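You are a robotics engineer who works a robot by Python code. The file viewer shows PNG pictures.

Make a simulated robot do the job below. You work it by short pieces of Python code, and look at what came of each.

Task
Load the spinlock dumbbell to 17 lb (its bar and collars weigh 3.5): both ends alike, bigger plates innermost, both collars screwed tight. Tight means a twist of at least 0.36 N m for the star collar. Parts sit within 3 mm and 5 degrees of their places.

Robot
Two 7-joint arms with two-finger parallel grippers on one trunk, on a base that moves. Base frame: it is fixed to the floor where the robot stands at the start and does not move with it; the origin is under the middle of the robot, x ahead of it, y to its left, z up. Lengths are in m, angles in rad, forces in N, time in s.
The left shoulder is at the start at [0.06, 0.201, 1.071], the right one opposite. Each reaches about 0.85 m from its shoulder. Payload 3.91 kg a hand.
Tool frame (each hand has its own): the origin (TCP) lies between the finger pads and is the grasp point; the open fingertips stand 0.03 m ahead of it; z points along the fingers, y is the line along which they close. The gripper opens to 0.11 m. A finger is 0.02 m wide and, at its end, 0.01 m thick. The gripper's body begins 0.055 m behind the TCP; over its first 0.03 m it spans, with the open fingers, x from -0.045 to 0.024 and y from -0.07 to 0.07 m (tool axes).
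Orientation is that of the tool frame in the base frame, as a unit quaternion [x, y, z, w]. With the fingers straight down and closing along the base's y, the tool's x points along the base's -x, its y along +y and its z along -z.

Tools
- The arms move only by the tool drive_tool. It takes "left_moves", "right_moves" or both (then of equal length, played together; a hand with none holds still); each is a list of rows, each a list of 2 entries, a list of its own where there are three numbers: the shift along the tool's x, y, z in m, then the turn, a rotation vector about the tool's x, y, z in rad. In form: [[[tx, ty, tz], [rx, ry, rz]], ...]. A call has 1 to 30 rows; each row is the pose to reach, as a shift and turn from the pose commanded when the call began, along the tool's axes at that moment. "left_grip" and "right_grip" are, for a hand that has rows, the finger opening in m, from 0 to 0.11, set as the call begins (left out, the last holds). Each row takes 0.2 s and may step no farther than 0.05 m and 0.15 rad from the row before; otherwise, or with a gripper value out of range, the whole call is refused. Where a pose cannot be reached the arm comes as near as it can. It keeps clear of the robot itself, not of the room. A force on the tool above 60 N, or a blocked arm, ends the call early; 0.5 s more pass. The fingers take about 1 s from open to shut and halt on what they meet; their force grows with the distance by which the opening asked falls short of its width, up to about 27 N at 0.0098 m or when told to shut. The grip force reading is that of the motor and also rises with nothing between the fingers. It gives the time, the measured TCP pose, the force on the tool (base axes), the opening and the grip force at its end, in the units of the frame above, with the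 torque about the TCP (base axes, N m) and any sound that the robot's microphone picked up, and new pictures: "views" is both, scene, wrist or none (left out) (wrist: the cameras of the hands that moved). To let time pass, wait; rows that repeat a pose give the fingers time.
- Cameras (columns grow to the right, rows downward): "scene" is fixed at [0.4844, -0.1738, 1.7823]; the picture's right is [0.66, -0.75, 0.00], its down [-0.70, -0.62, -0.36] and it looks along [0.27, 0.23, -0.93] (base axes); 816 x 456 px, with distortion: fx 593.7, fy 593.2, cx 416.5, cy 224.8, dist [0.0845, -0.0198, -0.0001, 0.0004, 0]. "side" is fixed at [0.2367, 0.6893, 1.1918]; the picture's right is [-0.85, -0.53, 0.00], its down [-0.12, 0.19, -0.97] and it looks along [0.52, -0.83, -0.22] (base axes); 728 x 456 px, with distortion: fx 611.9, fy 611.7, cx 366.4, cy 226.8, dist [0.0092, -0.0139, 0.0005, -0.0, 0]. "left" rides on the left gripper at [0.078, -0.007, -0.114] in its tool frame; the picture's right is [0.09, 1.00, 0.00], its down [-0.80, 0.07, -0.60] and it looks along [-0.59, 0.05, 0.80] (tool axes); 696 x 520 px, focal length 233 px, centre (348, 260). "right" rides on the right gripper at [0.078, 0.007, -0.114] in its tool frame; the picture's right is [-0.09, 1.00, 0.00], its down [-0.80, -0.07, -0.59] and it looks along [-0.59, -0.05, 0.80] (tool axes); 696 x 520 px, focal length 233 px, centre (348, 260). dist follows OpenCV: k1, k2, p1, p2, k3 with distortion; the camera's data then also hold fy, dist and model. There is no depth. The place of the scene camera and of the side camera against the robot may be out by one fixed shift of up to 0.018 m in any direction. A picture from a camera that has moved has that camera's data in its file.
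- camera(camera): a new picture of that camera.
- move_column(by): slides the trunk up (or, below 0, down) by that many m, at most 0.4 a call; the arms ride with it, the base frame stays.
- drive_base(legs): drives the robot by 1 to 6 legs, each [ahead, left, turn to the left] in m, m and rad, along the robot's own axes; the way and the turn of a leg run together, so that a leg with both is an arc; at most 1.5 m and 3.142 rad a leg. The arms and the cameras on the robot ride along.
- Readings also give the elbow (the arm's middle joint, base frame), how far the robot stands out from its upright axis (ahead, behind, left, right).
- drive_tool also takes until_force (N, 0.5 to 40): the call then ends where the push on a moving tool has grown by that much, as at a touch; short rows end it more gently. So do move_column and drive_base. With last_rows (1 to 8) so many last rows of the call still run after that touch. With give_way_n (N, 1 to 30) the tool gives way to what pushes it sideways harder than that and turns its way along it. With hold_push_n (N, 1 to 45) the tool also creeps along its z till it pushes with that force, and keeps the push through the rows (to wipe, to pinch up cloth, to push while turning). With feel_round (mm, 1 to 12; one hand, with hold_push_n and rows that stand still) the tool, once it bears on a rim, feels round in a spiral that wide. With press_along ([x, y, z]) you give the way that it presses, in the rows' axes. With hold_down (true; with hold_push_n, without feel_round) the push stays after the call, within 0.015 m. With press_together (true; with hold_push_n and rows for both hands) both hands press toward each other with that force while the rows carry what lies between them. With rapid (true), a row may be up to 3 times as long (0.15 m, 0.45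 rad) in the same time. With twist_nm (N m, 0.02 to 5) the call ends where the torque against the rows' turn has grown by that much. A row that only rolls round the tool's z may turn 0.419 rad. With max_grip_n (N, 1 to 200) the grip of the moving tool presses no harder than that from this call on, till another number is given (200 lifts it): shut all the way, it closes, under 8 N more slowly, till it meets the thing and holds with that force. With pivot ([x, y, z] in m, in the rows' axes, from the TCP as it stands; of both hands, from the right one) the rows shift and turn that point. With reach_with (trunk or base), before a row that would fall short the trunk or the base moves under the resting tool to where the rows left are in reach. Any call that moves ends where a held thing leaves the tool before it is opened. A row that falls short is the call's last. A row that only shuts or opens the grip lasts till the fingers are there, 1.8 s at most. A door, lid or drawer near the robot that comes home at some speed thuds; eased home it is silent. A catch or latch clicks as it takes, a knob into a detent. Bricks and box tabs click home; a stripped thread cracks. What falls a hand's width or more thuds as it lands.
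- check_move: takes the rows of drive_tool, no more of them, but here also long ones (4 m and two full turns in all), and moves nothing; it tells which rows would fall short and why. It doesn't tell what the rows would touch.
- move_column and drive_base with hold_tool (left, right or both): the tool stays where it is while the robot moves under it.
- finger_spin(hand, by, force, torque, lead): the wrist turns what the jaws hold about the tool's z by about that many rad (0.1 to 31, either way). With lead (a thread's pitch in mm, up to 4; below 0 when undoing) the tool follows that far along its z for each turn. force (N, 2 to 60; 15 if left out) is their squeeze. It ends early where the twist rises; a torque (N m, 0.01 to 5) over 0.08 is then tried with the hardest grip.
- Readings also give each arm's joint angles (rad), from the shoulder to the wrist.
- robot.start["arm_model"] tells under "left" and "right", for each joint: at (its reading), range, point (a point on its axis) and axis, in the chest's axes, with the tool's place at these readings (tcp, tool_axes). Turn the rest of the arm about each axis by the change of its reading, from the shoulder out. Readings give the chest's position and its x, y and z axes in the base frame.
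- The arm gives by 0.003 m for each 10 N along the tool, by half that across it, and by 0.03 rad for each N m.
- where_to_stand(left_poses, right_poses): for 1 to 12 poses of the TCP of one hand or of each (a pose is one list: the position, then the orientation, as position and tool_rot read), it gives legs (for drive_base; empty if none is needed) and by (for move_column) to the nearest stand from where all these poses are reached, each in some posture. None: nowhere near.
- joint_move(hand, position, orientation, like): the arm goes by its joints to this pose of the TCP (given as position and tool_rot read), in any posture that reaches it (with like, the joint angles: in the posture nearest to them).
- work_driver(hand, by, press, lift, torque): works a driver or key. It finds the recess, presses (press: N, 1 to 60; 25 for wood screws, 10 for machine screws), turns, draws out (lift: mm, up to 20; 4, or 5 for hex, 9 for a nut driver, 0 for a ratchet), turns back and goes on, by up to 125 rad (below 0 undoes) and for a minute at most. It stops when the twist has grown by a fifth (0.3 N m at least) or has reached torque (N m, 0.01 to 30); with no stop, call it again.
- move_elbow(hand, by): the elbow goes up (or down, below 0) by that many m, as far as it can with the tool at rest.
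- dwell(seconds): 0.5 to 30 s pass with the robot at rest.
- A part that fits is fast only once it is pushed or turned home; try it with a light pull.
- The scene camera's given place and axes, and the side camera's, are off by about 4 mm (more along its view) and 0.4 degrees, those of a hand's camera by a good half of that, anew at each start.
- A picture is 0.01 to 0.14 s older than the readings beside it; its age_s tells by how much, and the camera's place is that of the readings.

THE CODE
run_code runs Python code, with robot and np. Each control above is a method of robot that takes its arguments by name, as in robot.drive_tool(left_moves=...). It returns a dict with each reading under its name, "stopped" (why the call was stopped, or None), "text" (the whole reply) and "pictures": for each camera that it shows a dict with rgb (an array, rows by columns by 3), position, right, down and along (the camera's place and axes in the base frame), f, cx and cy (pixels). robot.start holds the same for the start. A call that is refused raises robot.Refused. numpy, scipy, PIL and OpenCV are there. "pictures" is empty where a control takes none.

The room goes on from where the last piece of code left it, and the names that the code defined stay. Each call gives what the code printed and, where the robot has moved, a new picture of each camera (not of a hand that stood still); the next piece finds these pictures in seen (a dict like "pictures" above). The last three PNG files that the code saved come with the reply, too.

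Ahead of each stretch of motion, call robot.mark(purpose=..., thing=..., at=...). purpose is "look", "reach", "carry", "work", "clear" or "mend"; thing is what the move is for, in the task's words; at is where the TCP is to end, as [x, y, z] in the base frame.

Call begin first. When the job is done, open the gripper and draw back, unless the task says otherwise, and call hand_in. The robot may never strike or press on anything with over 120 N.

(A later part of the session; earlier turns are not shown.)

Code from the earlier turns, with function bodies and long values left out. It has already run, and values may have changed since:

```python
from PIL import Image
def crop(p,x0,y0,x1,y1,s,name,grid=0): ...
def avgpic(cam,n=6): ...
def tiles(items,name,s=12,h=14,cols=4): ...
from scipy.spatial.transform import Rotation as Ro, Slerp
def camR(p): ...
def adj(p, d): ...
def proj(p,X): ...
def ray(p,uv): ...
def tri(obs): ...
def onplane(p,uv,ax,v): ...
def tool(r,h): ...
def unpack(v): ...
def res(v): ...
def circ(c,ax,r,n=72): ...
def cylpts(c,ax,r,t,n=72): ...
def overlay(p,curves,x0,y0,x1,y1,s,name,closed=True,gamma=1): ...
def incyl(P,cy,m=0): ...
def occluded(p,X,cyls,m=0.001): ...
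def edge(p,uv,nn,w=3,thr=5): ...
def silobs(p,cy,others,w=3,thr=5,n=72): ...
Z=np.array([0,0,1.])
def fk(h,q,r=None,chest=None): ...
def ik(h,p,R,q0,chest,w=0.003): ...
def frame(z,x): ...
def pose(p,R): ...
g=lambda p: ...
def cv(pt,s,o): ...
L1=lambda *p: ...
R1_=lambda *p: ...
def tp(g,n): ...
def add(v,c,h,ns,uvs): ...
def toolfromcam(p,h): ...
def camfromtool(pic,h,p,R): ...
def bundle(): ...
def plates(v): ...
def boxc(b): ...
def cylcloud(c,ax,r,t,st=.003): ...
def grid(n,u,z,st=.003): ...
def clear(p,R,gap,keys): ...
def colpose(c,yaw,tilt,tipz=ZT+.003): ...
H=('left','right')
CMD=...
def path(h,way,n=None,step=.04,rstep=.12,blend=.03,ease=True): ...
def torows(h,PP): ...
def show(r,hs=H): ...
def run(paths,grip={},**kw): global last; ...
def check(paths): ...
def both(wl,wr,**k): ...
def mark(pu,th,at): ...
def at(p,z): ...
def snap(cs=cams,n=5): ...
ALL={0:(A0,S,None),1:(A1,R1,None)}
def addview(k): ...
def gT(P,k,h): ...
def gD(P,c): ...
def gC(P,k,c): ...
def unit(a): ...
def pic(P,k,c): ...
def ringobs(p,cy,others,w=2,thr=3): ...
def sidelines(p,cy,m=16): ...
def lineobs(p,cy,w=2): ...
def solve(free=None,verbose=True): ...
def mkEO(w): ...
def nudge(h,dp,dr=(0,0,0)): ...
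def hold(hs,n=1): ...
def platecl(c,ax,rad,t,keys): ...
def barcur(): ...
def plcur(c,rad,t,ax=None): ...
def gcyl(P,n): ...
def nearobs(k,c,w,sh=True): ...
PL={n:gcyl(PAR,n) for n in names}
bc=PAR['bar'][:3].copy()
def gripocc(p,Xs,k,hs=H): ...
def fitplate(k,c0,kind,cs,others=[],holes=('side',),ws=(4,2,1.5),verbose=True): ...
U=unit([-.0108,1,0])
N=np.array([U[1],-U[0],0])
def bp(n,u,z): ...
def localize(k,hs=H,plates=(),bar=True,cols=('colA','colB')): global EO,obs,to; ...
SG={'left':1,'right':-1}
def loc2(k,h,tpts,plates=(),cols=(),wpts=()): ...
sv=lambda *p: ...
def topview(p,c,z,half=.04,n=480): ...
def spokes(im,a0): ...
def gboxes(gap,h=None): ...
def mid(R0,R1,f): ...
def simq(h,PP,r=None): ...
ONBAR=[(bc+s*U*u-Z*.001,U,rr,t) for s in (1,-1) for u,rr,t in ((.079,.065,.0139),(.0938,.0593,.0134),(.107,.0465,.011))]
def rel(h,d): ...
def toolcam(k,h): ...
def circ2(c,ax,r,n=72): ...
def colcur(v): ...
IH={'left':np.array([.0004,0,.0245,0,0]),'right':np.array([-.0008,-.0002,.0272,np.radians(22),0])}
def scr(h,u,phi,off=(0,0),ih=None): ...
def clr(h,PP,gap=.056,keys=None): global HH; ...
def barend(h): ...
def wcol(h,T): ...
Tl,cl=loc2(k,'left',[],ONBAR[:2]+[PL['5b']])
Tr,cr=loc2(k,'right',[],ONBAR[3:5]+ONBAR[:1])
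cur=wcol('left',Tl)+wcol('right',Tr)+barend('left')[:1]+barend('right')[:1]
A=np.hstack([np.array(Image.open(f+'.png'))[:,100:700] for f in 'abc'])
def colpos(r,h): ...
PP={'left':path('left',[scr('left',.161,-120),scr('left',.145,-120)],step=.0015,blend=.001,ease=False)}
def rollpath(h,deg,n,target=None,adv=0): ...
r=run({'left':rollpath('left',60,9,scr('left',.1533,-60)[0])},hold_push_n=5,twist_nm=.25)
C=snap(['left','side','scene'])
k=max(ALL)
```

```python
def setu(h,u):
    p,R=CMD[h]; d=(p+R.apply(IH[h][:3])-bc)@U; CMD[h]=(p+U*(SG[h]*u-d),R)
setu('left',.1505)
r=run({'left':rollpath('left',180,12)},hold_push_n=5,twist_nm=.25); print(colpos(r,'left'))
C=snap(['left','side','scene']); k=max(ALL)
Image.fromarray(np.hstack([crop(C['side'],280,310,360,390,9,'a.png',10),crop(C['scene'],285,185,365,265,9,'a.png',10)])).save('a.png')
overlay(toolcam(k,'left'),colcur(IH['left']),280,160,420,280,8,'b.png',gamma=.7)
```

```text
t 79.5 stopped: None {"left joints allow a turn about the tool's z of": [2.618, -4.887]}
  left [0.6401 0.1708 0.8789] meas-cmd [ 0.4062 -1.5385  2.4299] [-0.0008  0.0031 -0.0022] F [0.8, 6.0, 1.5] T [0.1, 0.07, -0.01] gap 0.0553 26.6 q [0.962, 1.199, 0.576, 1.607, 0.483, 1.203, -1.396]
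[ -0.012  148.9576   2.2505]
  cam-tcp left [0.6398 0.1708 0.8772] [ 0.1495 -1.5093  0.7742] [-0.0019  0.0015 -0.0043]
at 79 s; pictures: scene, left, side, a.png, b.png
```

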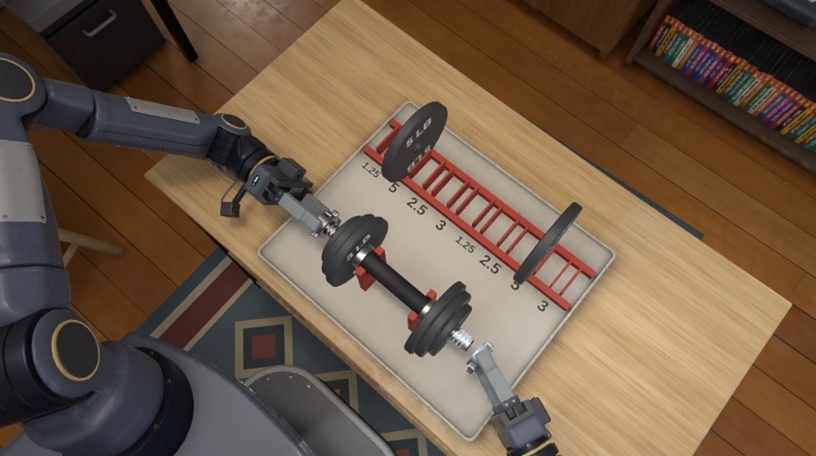

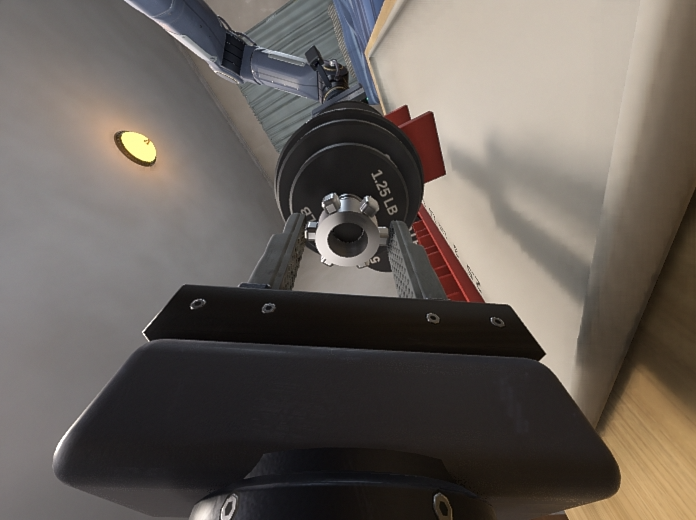

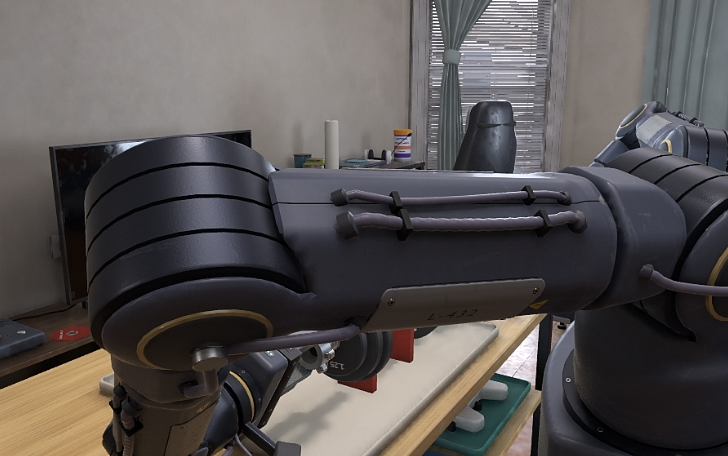

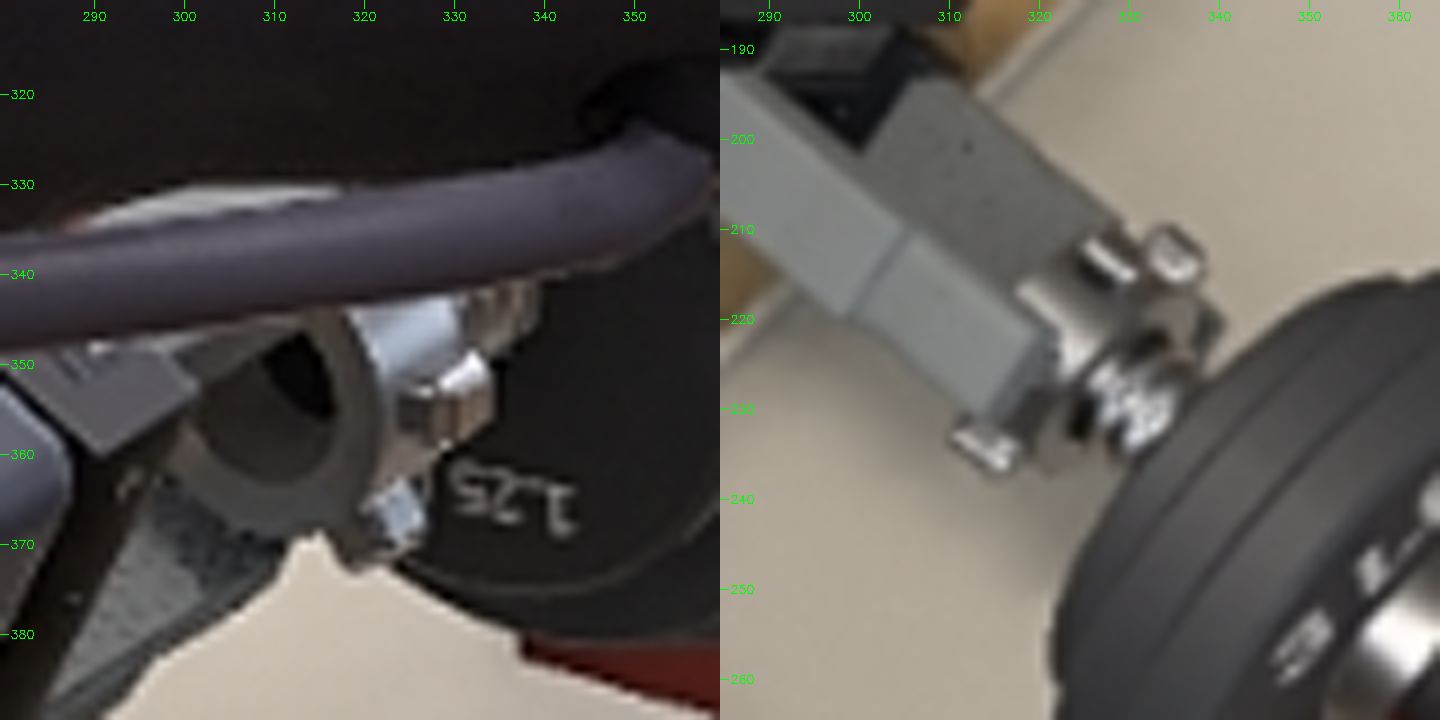

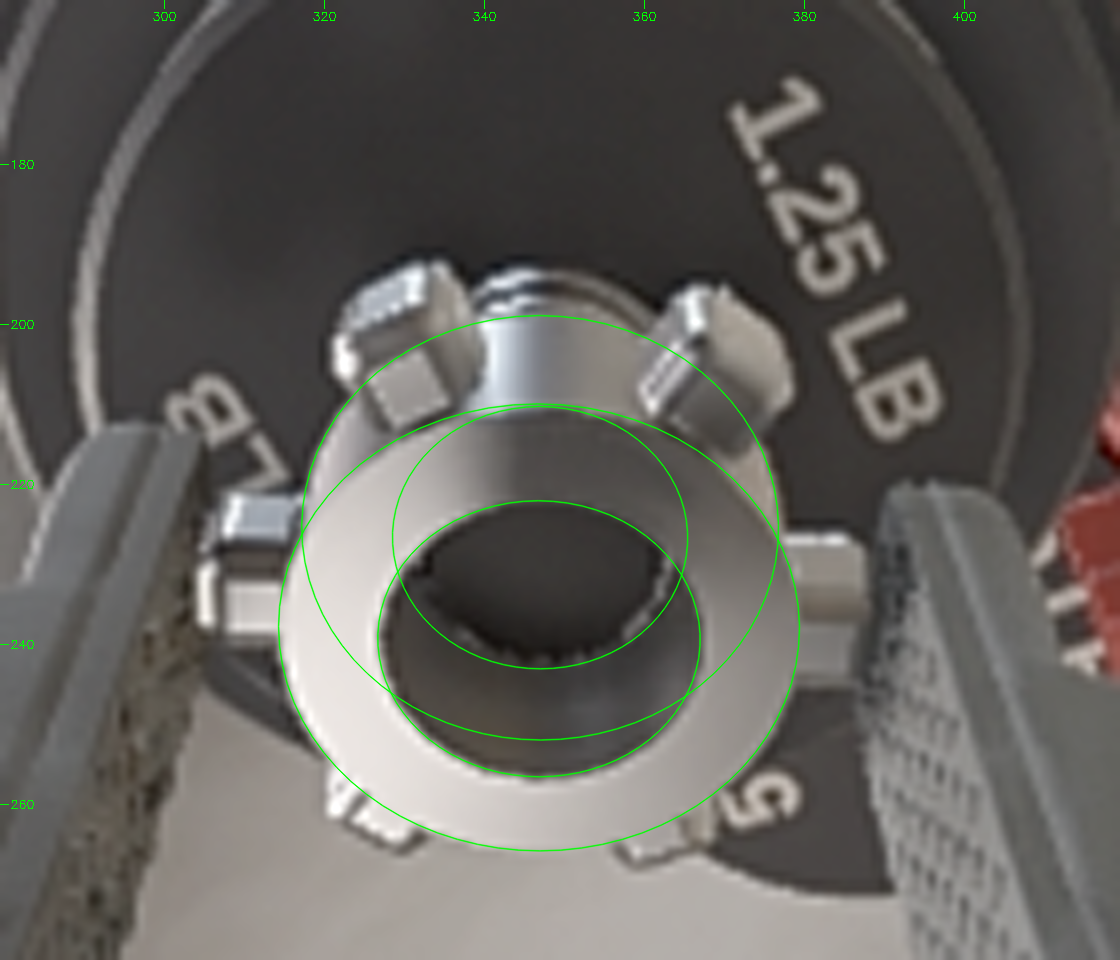

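```python
setu('left',.1473)
r=run({'left':[rel('left',[0,0,-.0016]),rel('left',[0,0,-.0032])]}); print(colpos(r,'left'))
mark('carry','right star collar',scr('right',.153,-90)[0])
PP={'right':path('right',[scr('right',.161,-90),scr('right',.150,-90)],step=.0015,blend=.001,ease=False)}
r=run(PP,until_force=4); print(colpos(r,'right'))
C=snap(['right','scene']); k=max(ALL)
crop(C['scene'],430,305,510,385,9,'a.png',10)
overlay(toolcam(k,'right'),colcur(IH['right']),280,160,420,280,8,'b.png',gamma=.9)
```

```text
t 80.0 stopped: None {"left joints allow a turn about the tool's z of": [2.618, -4.887]}
  left [0.6401 0.1708 0.8789] meas-cmd [ 0.4062 -1.5385  2.4299] [-0.0012  0.0045 -0.0009] F [2.6, -1.3, 0.7] T [0.16, 0.01, -0.02] gap 0.0553 27.5 q [0.963, 1.199, 0.576, 1.607, 0.483, 1.204, -1.396]
[  0.0214 148.9573   2.2595]
t 82.7 stopped: stopped in row 11 (right hand): the force on the tool changed by as much as was asked; the commanded pose now lies on the row's line, as far along as the tool got {"right joints allow a turn about the tool's z of": [4.363, -3.142], 'stopped in row 11 (right hand)': "the force on the tool changed by as much as was asked; the commanded pose now lies on the row's line, as far along as the tool got"}
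  right [ 0.6328 -0.1812  0.8787] meas-cmd [0. 0. 0.] [0. 0. 0.] F [1.8, 0.3, 1.8] T [0.01, 0.01, -0.2] gap 0.0555 27.4 q [1.185, 1.183, 0.651, 1.871, 0.723, 0.878, -1.126]
[  0.1763 153.581    1.9341]
  cam-tcp right [ 0.634  -0.1803  0.8786] [ 1.2464  0.9463 -0.1213] [-0.0026 -0.0009  0.0003]
at 83 s; pictures: scene, right, side, a.png, b.png
```

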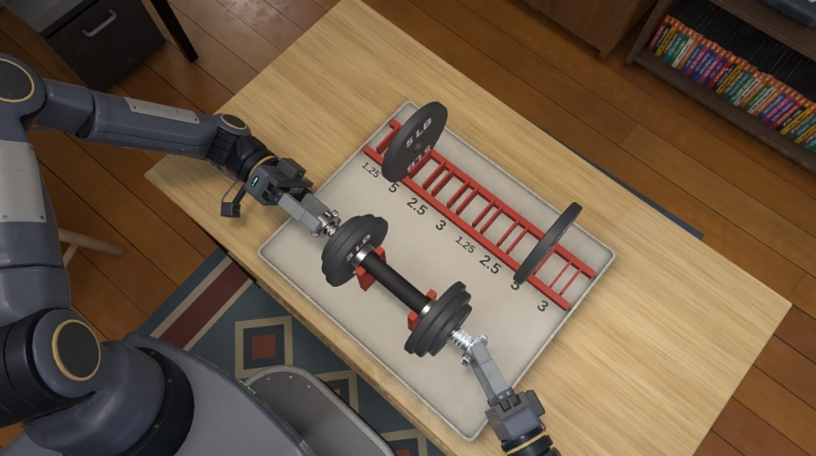

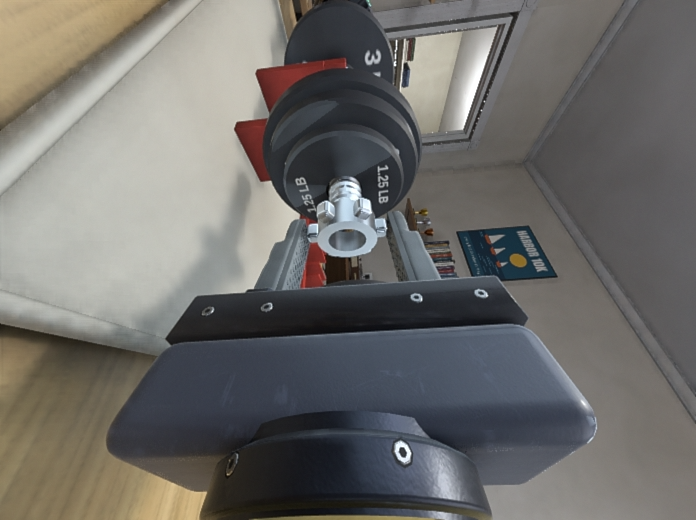

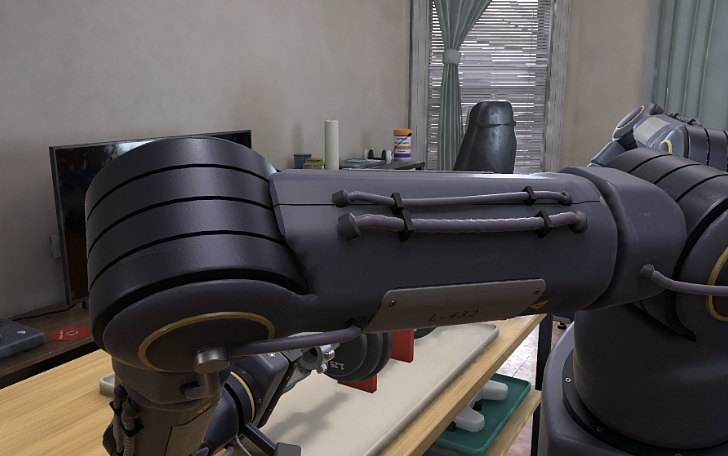

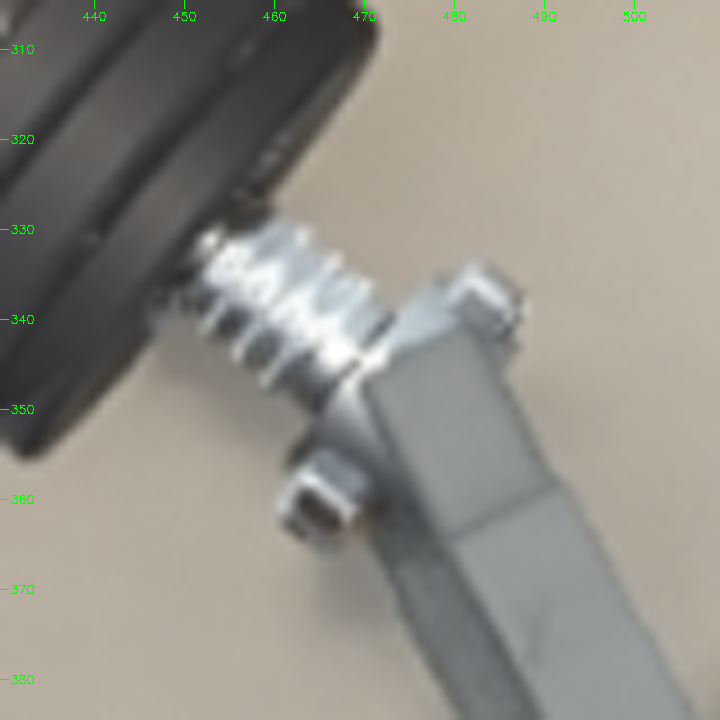

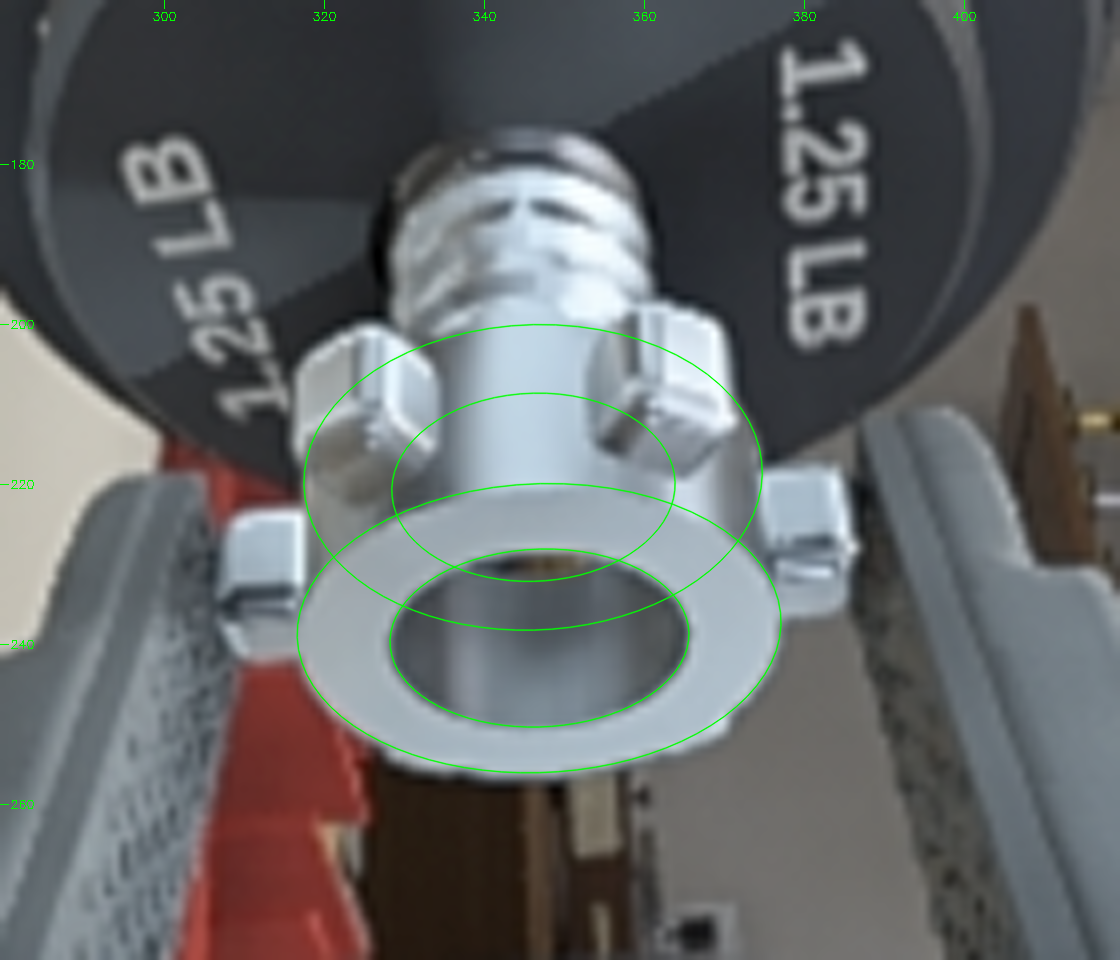

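```python
setu('left',.1495)
CMD['right']=scr('right',.1533,-90); nudge('right',(-.3,0,-.45),(0,0,.004))
mark('work','right star collar',scr('right',.150,90)[0])
n=23; w=np.ones(n); w[0]=w[-1]=.5; ff=-90+180*np.cumsum(w)/w.sum()
ax=[float(np.sin(IH['right'][3])),0.,float(np.cos(IH['right'][3]))]
r=run({'right':[scr('right',.1533,f) for f in ff]},hold_push_n=5,press_along=ax,twist_nm=.3); print(colpos(r,'right'))
C=snap(['right','scene']); k=max(ALL)
crop(C['scene'],430,305,510,385,9,'a.png',10)
overlay(toolcam(k,'right'),colcur(IH['right']),280,160,420,280,8,'b.png',gamma=.9)
```

```text
t 87.7 stopped: None {"right joints allow a turn about the tool's z of": [1.047, -6.283]}
  right [ 0.6534 -0.1774  0.8784] meas-cmd [-1.2119  3.3407  2.0299] [0.0014 0.0003 0.0009] F [-4.0, -3.5, 5.2] T [-0.1, 0.04, 0.24] gap 0.0555 27.0 q [0.382, 1.222, -0.115, 1.251, 0.752, 1.817, 2.079]
[ -1.1969 149.956    2.0674]
  cam-tcp right [ 0.6523 -0.1766  0.8785] [-2.3559  4.0989  2.1665] [-0.0018 -0.0011 -0.0001]
at 88 s; pictures: scene, right, side, a.png, b.png
```

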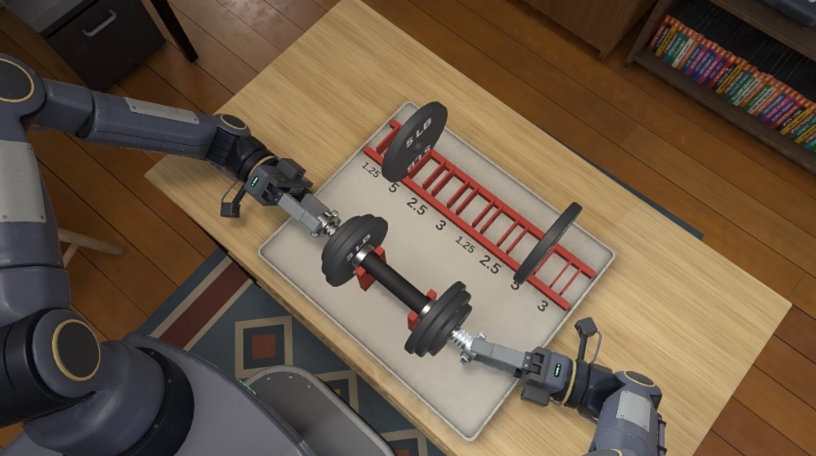

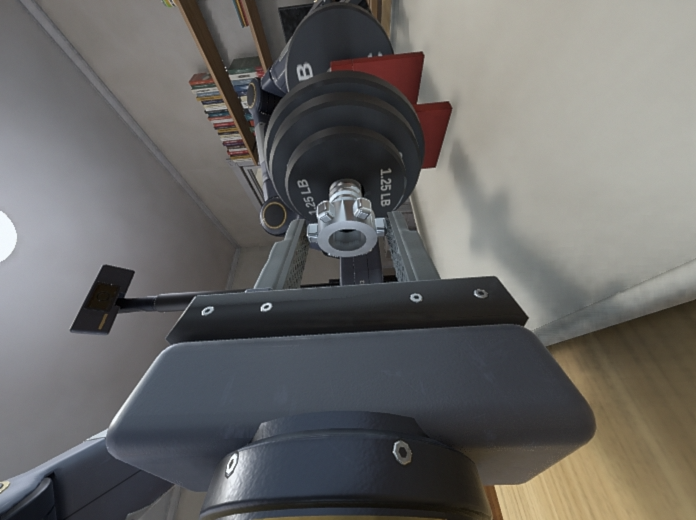

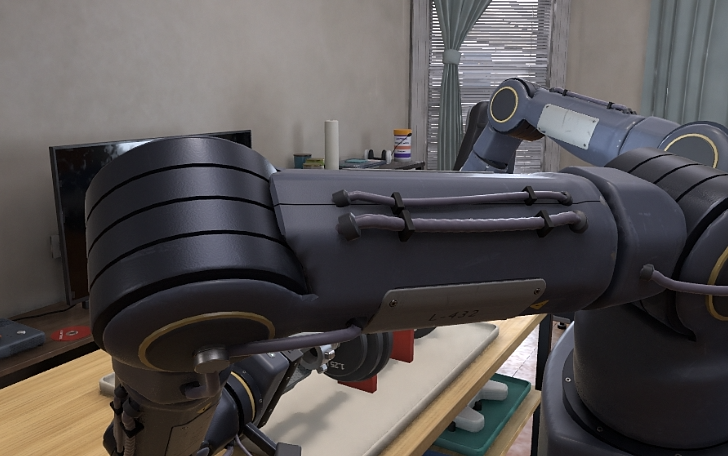

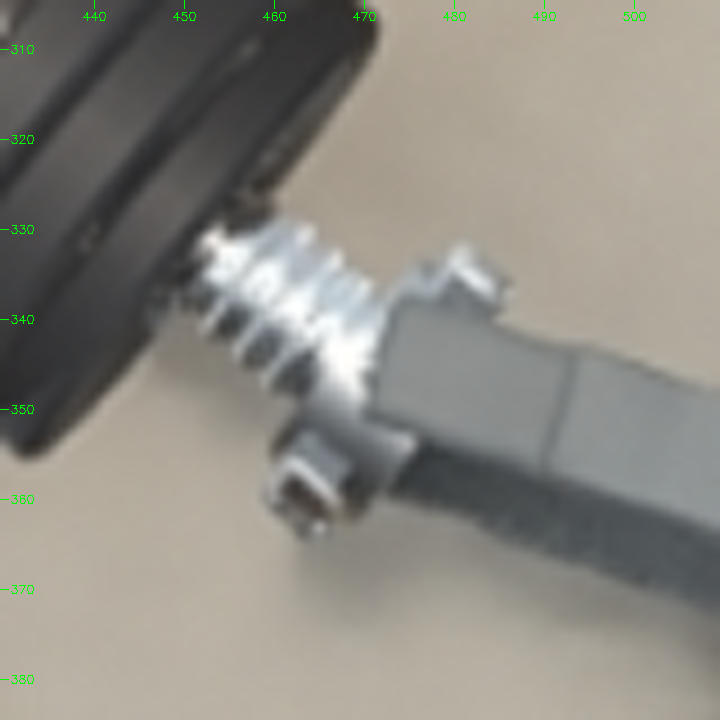

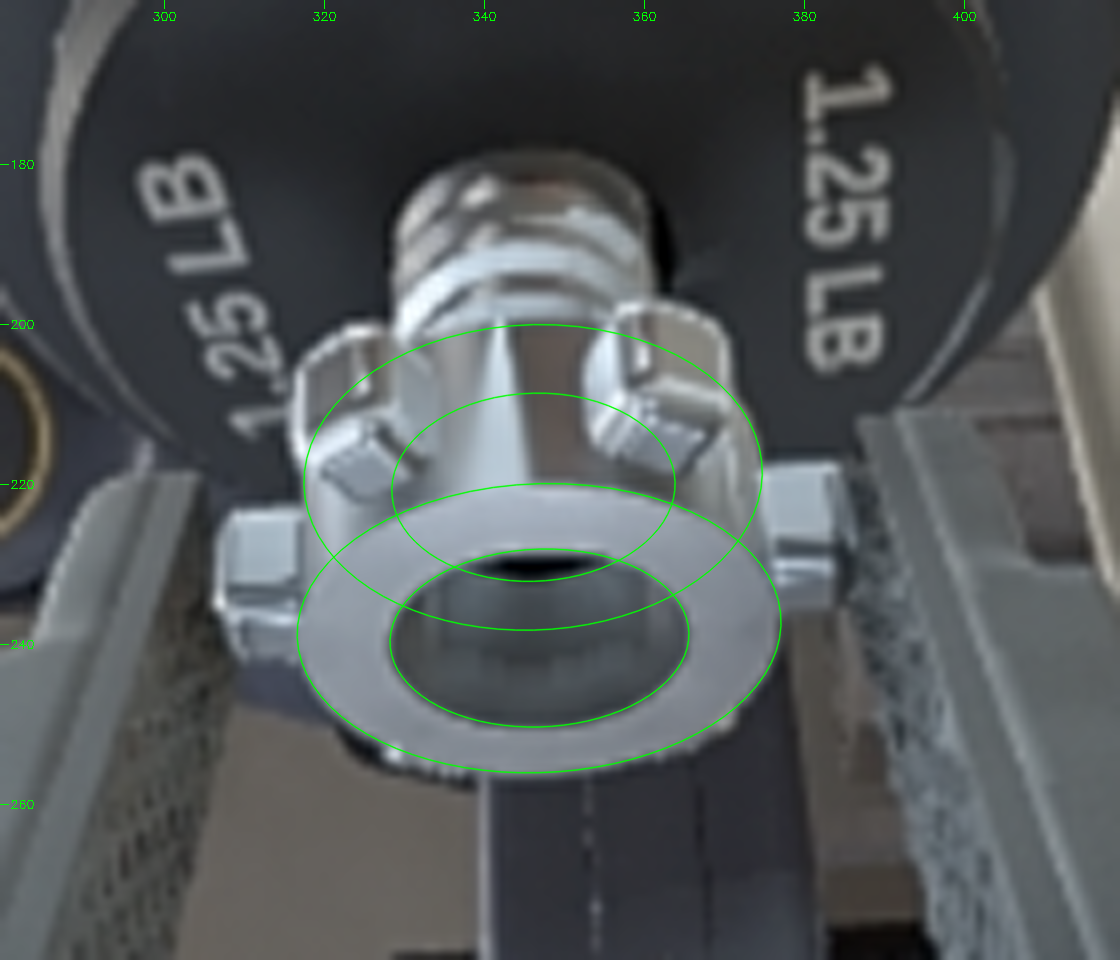

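```python
setu('right',.1485)
a=CMD['right']; r=run({'right':[(a[0]-U*.0018+Z*.0005-N*.0003,a[1]),(a[0]-U*.0036+Z*.001-N*.0006,a[1])]}); cp=colpos(r,'right'); print(cp)
if cp[1]<151.3:
    r=run(hold(H),{'left':.069,'right':.069}); print(colpos(r,'left'),colpos(r,'right'))
    OFF={'left':(0,0),'right':(-.0003,.001)}
    ihs=[np.array([-.0008*(1-f),0,.0272+(.0242-.0272)*f,np.radians(22)*(1-f),0]) for f in (.3,.65,1)]
    Pr=[scr('right',.1505,90-d,OFF['right'],ih) for d,ih in zip((2,4,6),ihs)]
    IH['right']=ihs[-1]; IH['left']=ihs[-1].copy()
    def prof(a,b,n):
        w=np.ones(n); w[0]=w[-1]=.55; return a+(b-a)*np.cumsum(w)/w.sum()
    Pr+=[scr('right',.150,f,OFF['right']) for f in prof(84,-90,9)]
    Pl=[scr('left',.149,f) for f in prof(120,-120,12)]
    mark('work','star collars',Pl[-1][0])
    r=run({'left':Pl,'right':Pr}); print(colpos(r,'left'),colpos(r,'right'))
    C=snap(); k=max(ALL)
    def handviews(k,name='a.png'):
        ims=[]
        for h in H: overlay(toolcam(k,h),colcur(IH[h])[:2],290,175,405,275,7,name,gamma=.8); ims.append(np.array(Image.open(name)))
        Image.fromarray(np.hstack(ims)).save(name)
    handviews(k)
```

```text
t 88.2 stopped: None {"right joints allow a turn about the tool's z of": [1.047, -6.283]}
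  right [ 0.6533 -0.1774  0.8785] meas-cmd [-0.699   2.1472  1.1299] [-0.0014 -0.0003 -0.0019] F [-1.8, 2.6, -0.9] T [0.0, -0.03, 0.21] gap 0.0555 26.4 q [0.384, 1.22, -0.115, 1.255, 0.752, 1.817, 2.079]
[ -1.2279 149.9241   2.0924]
t 89.9 stopped: None {'left_mean force': [0.16, -0.38, -0.47], 'right_mean force': [-0.25, 0.78, 0.02], "left joints allow a turn about the tool's z of": [2.618, -4.887], "right joints allow a turn about the tool's z of": [1.047, -6.283]}
  left [0.6399 0.1697 0.8775] meas-cmd [ 0.1954 -1.6386  1.0299] [-0.0012  0.0045 -0.0009] F [0.1, -0.7, 0.1] T [0.0, -0.01, 0.01] gap 0.0692 0.0 q [0.965, 1.197, 0.578, 1.613, 0.485, 1.197, -1.398]
  right [ 0.6532 -0.1778  0.8787] meas-cmd [-0.799   1.7472  1.3299] [-0.0017  0.0011 -0.0005] F [0.2, 0.3, 0.4] T [-0.02, 0.01, 0.02] gap 0.0695 0.0 q [0.384, 1.22, -0.115, 1.25, 0.752, 1.82, 2.082]
[ -0.1904 147.8595   0.8595] [ -1.3665 150.3381   2.3011]
t 93.0 stopped: None {"left joints allow a turn about the tool's z of": [6.283, -0.698], "right joints allow a turn about the tool's z of": [4.363, -3.142]}
  left [0.6397 0.1687 0.878 ] meas-cmd [-0.1864 -1.8405  1.4299] [-0.0012  0.0058  0.0012] F [-0.8, -0.1, -0.2] T [0.04, -0.03, -0.01] gap 0.0692 0.1 q [0.415, 1.101, -0.202, 1.613, 1.065, 1.59, 2.393]
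  right [ 0.6434 -0.1772  0.8783] meas-cmd [ 0.0619 -0.3575  0.7299] [ 0.0028  0.     -0.0051] F [1.0, 0.3, 0.4] T [0.02, 0.01, -0.01] gap 0.0695 0.0 q [0.916, 1.178, 0.51, 1.576, 0.531, 1.258, -0.906]
[ -0.1765 147.1617   1.4574] [ -0.1175 150.3586   1.7984]
  cam-tcp left [0.6372 0.1693 0.877 ] [-2.6857 -1.2514  0.4021] [-0.0004  0.0027 -0.0009]
  cam-tcp right [ 0.6431 -0.1763  0.8792] [-0.2333  0.5101  1.5976] [ 0.0038 -0.0004 -0.0038]
at 93 s; pictures: scene, right, left, side, a.png
```

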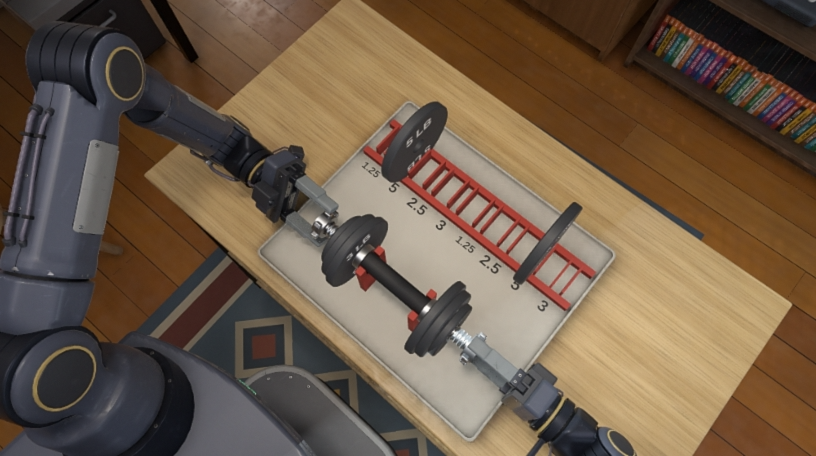

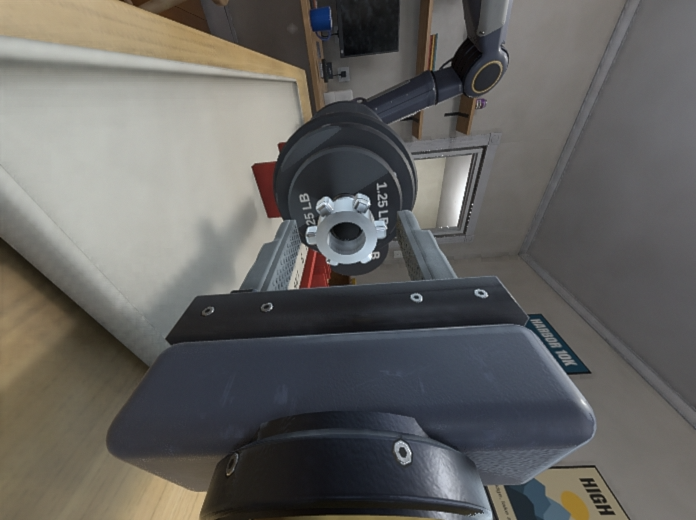

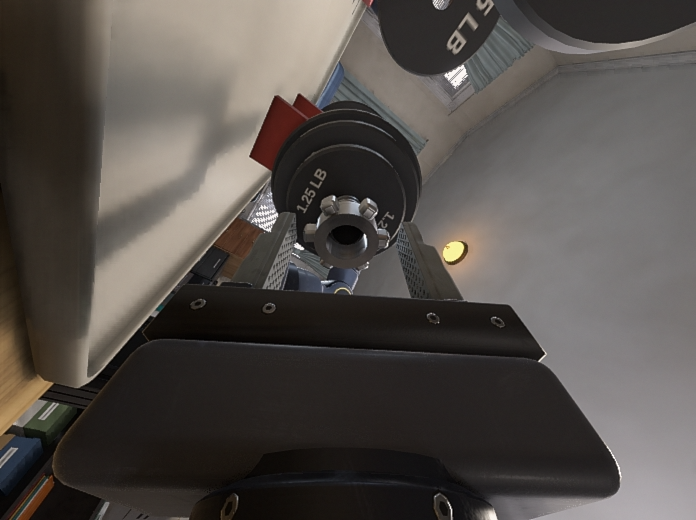

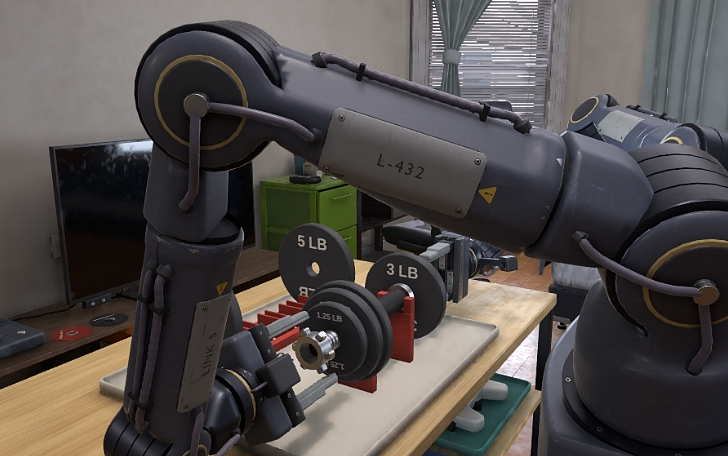

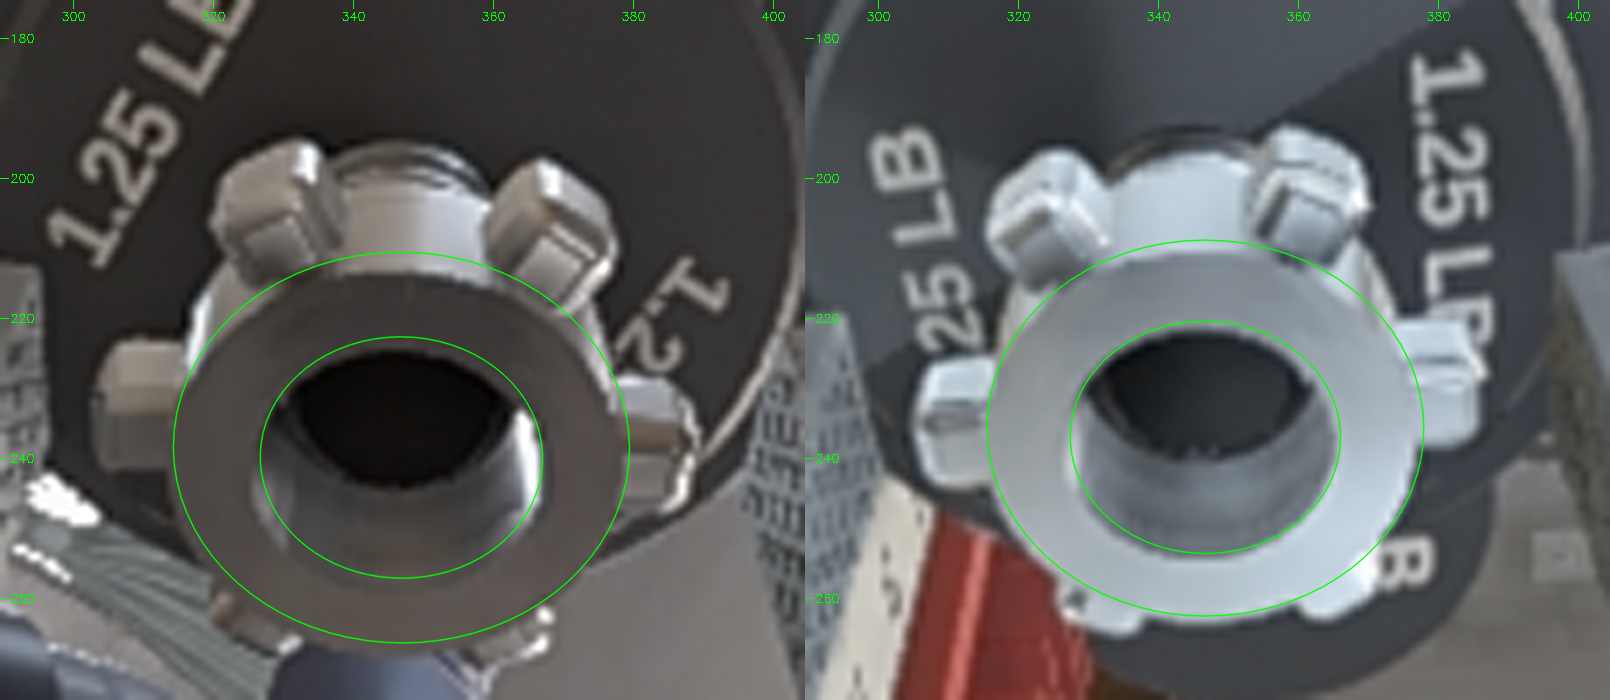

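```python
nudge('left',(0,-1.7,0))
UC={'left':.1473,'right':.150}; PH={'left':-120,'right':-90}; PITCH=.006; TURN={'left':240,'right':180}
def stroke(hs=H,end=120,n=12,tw=.2):
    r=run(hold(hs),{h:.03 for h in hs})
    if min(r[h+'_finger_gap'] for h in hs)<.054: print('odd grip'); return r,False
    P={h:[scr(h,UC[h]-PITCH*(f-PH[h])/360,f,OFF[h]) for f in prof(PH[h],end,n)] for h in hs}
    r=run(P,twist_nm=tw)
    print([colpos(r,h) for h in hs])
    if r['stopped']: return r,False
    for h in hs: UC[h]-=PITCH*(end-PH[h])/360; TURN[h]+=end-PH[h]; PH[h]=end
    return r,True
def back(hs=H,du={},to_=-120,n=12):
    r=run(hold(hs),{h:.067 for h in hs})
    P={h:[scr(h,UC[h]+du.get(h,0)*(f-PH[h])/(to_-PH[h]),f,OFF[h]) for f in prof(PH[h],to_,n)] for h in hs}
    r=run(P)
    for h in hs: UC[h]+=du.get(h,0); PH[h]=to_
    return r
r,ok=stroke()
if ok: r=back(du={'left':.0015})
C=snap(); k=max(ALL); handviews(k); print(UC,TURN,[colpos(r,h) for h in H])
```

```text
t 94.2 stopped: None {'left_mean force': [0.82, 0.17, -0.16], 'right_mean force': [0.74, 0.38, -0.24], "left joints allow a turn about the tool's z of": [6.283, -0.698], "right joints allow a turn about the tool's z of": [4.363, -3.142]}
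  left [0.64   0.1698 0.878 ] meas-cmd [0.1136 0.9595 1.4299] [-0.0016  0.0072 -0.0001] F [2.5, -0.7, -1.1] T [-0.05, -0.03, -0.03] gap 0.0555 26.7 q [0.415, 1.1, -0.202, 1.614, 1.065, 1.59, 2.391]
  right [ 0.6437 -0.1767  0.8781] meas-cmd [0.3619 0.1425 0.5299] [-0.      0.0014 -0.0066] F [0.7, 0.2, -0.3] T [-0.03, -0.02, -0.02] gap 0.0556 27.0 q [0.916, 1.176, 0.51, 1.58, 0.532, 1.257, -0.906]
t 97.0 stopped: None {"left joints allow a turn about the tool's z of": [2.618, -4.887], "right joints allow a turn about the tool's z of": [0.698, -6.283]}
  left [0.6394 0.1642 0.877 ] meas-cmd [-0.5479 -0.6408  0.4299] [0.0008 0.0045 0.0026] F [1.2, -1.8, -0.5] T [0.17, 0.06, 0.03] gap 0.0555 27.1 q [0.96, 1.196, 0.572, 1.627, 0.494, 1.182, -1.41]
  right [ 0.6432 -0.1734  0.8781] meas-cmd [-0.1003 -0.0573  0.5299] [-0.0043  0.0044  0.0006] F [-1.8, -1.4, -0.1] T [-0.28, -0.06, 0.18] gap 0.0556 26.7 q [0.428, 1.101, -0.183, 1.587, 1.035, 1.59, 2.417]
[array([ -0.4922, 142.6652,   0.4098]), array([ -0.4155, 146.5564,   1.4273])]
t 98.7 stopped: None {'left_mean force': [0.28, -0.31, -2.12], 'right_mean force': [-0.32, -0.53, -0.35], "left joints allow a turn about the tool's z of": [2.618, -4.887], "right joints allow a turn about the tool's z of": [0.698, -6.283]}
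  left [0.6397 0.1642 0.8771] meas-cmd [-0.2479 -0.6408  0.5299] [-0.0033 -0.0014  0.0015] F [-0.2, -0.6, -0.1] T [0.0, 0.02, -0.03] gap 0.0674 0.1 q [0.958, 1.203, 0.572, 1.621, 0.496, 1.187, -1.414]
  right [ 0.6439 -0.1718  0.8783] meas-cmd [0.5997 1.5427 0.7299] [ 0.0018 -0.0014 -0.004 ] F [0.4, -0.2, 0.2] T [-0.01, 0.02, 0.04] gap 0.0671 0.0 q [0.428, 1.105, -0.18, 1.583, 1.037, 1.592, 2.414]
t 101.6 stopped: None {"left joints allow a turn about the tool's z of": [6.283, -0.698], "right joints allow a turn about the tool's z of": [4.887, -2.618]}
  left [0.6389 0.165  0.8767] meas-cmd [-1.0317 -1.3407  0.1299] [-0.0074  0.0058 -0.    ] F [0.6, 0.3, 0.5] T [-0.02, -0.01, -0.01] gap 0.0674 0.0 q [0.412, 1.107, -0.202, 1.618, 1.07, 1.587, 2.382]
  right [ 0.6416 -0.1724  0.878 ] meas-cmd [-1.7003  0.9427  0.4299] [ 0.001  -0.0044 -0.0091] F [-0.9, -0.6, 0.8] T [0.0, 0.01, 0.03] gap 0.0671 0.0 q [0.991, 1.225, 0.628, 1.587, 0.421, 1.204, -1.351]
  cam-tcp left [0.6358 0.1658 0.878 ] [-4.1235 -0.5312  1.4668] [-0.0048  0.0036 -0.0012]
  cam-tcp right [ 0.6414 -0.1733  0.8785] [-1.8792  0.0354  0.8812] [ 0.0011 -0.0041 -0.0047]
{'left': 0.14479999999999998, 'right': 0.1465} {'left': 480, 'right': 390} [array([ -1.0467, 143.4711,   0.3074]), array([ -1.7707, 145.54  ,   1.4541])]
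at 102 s; pictures: scene, right, side, a.png
```

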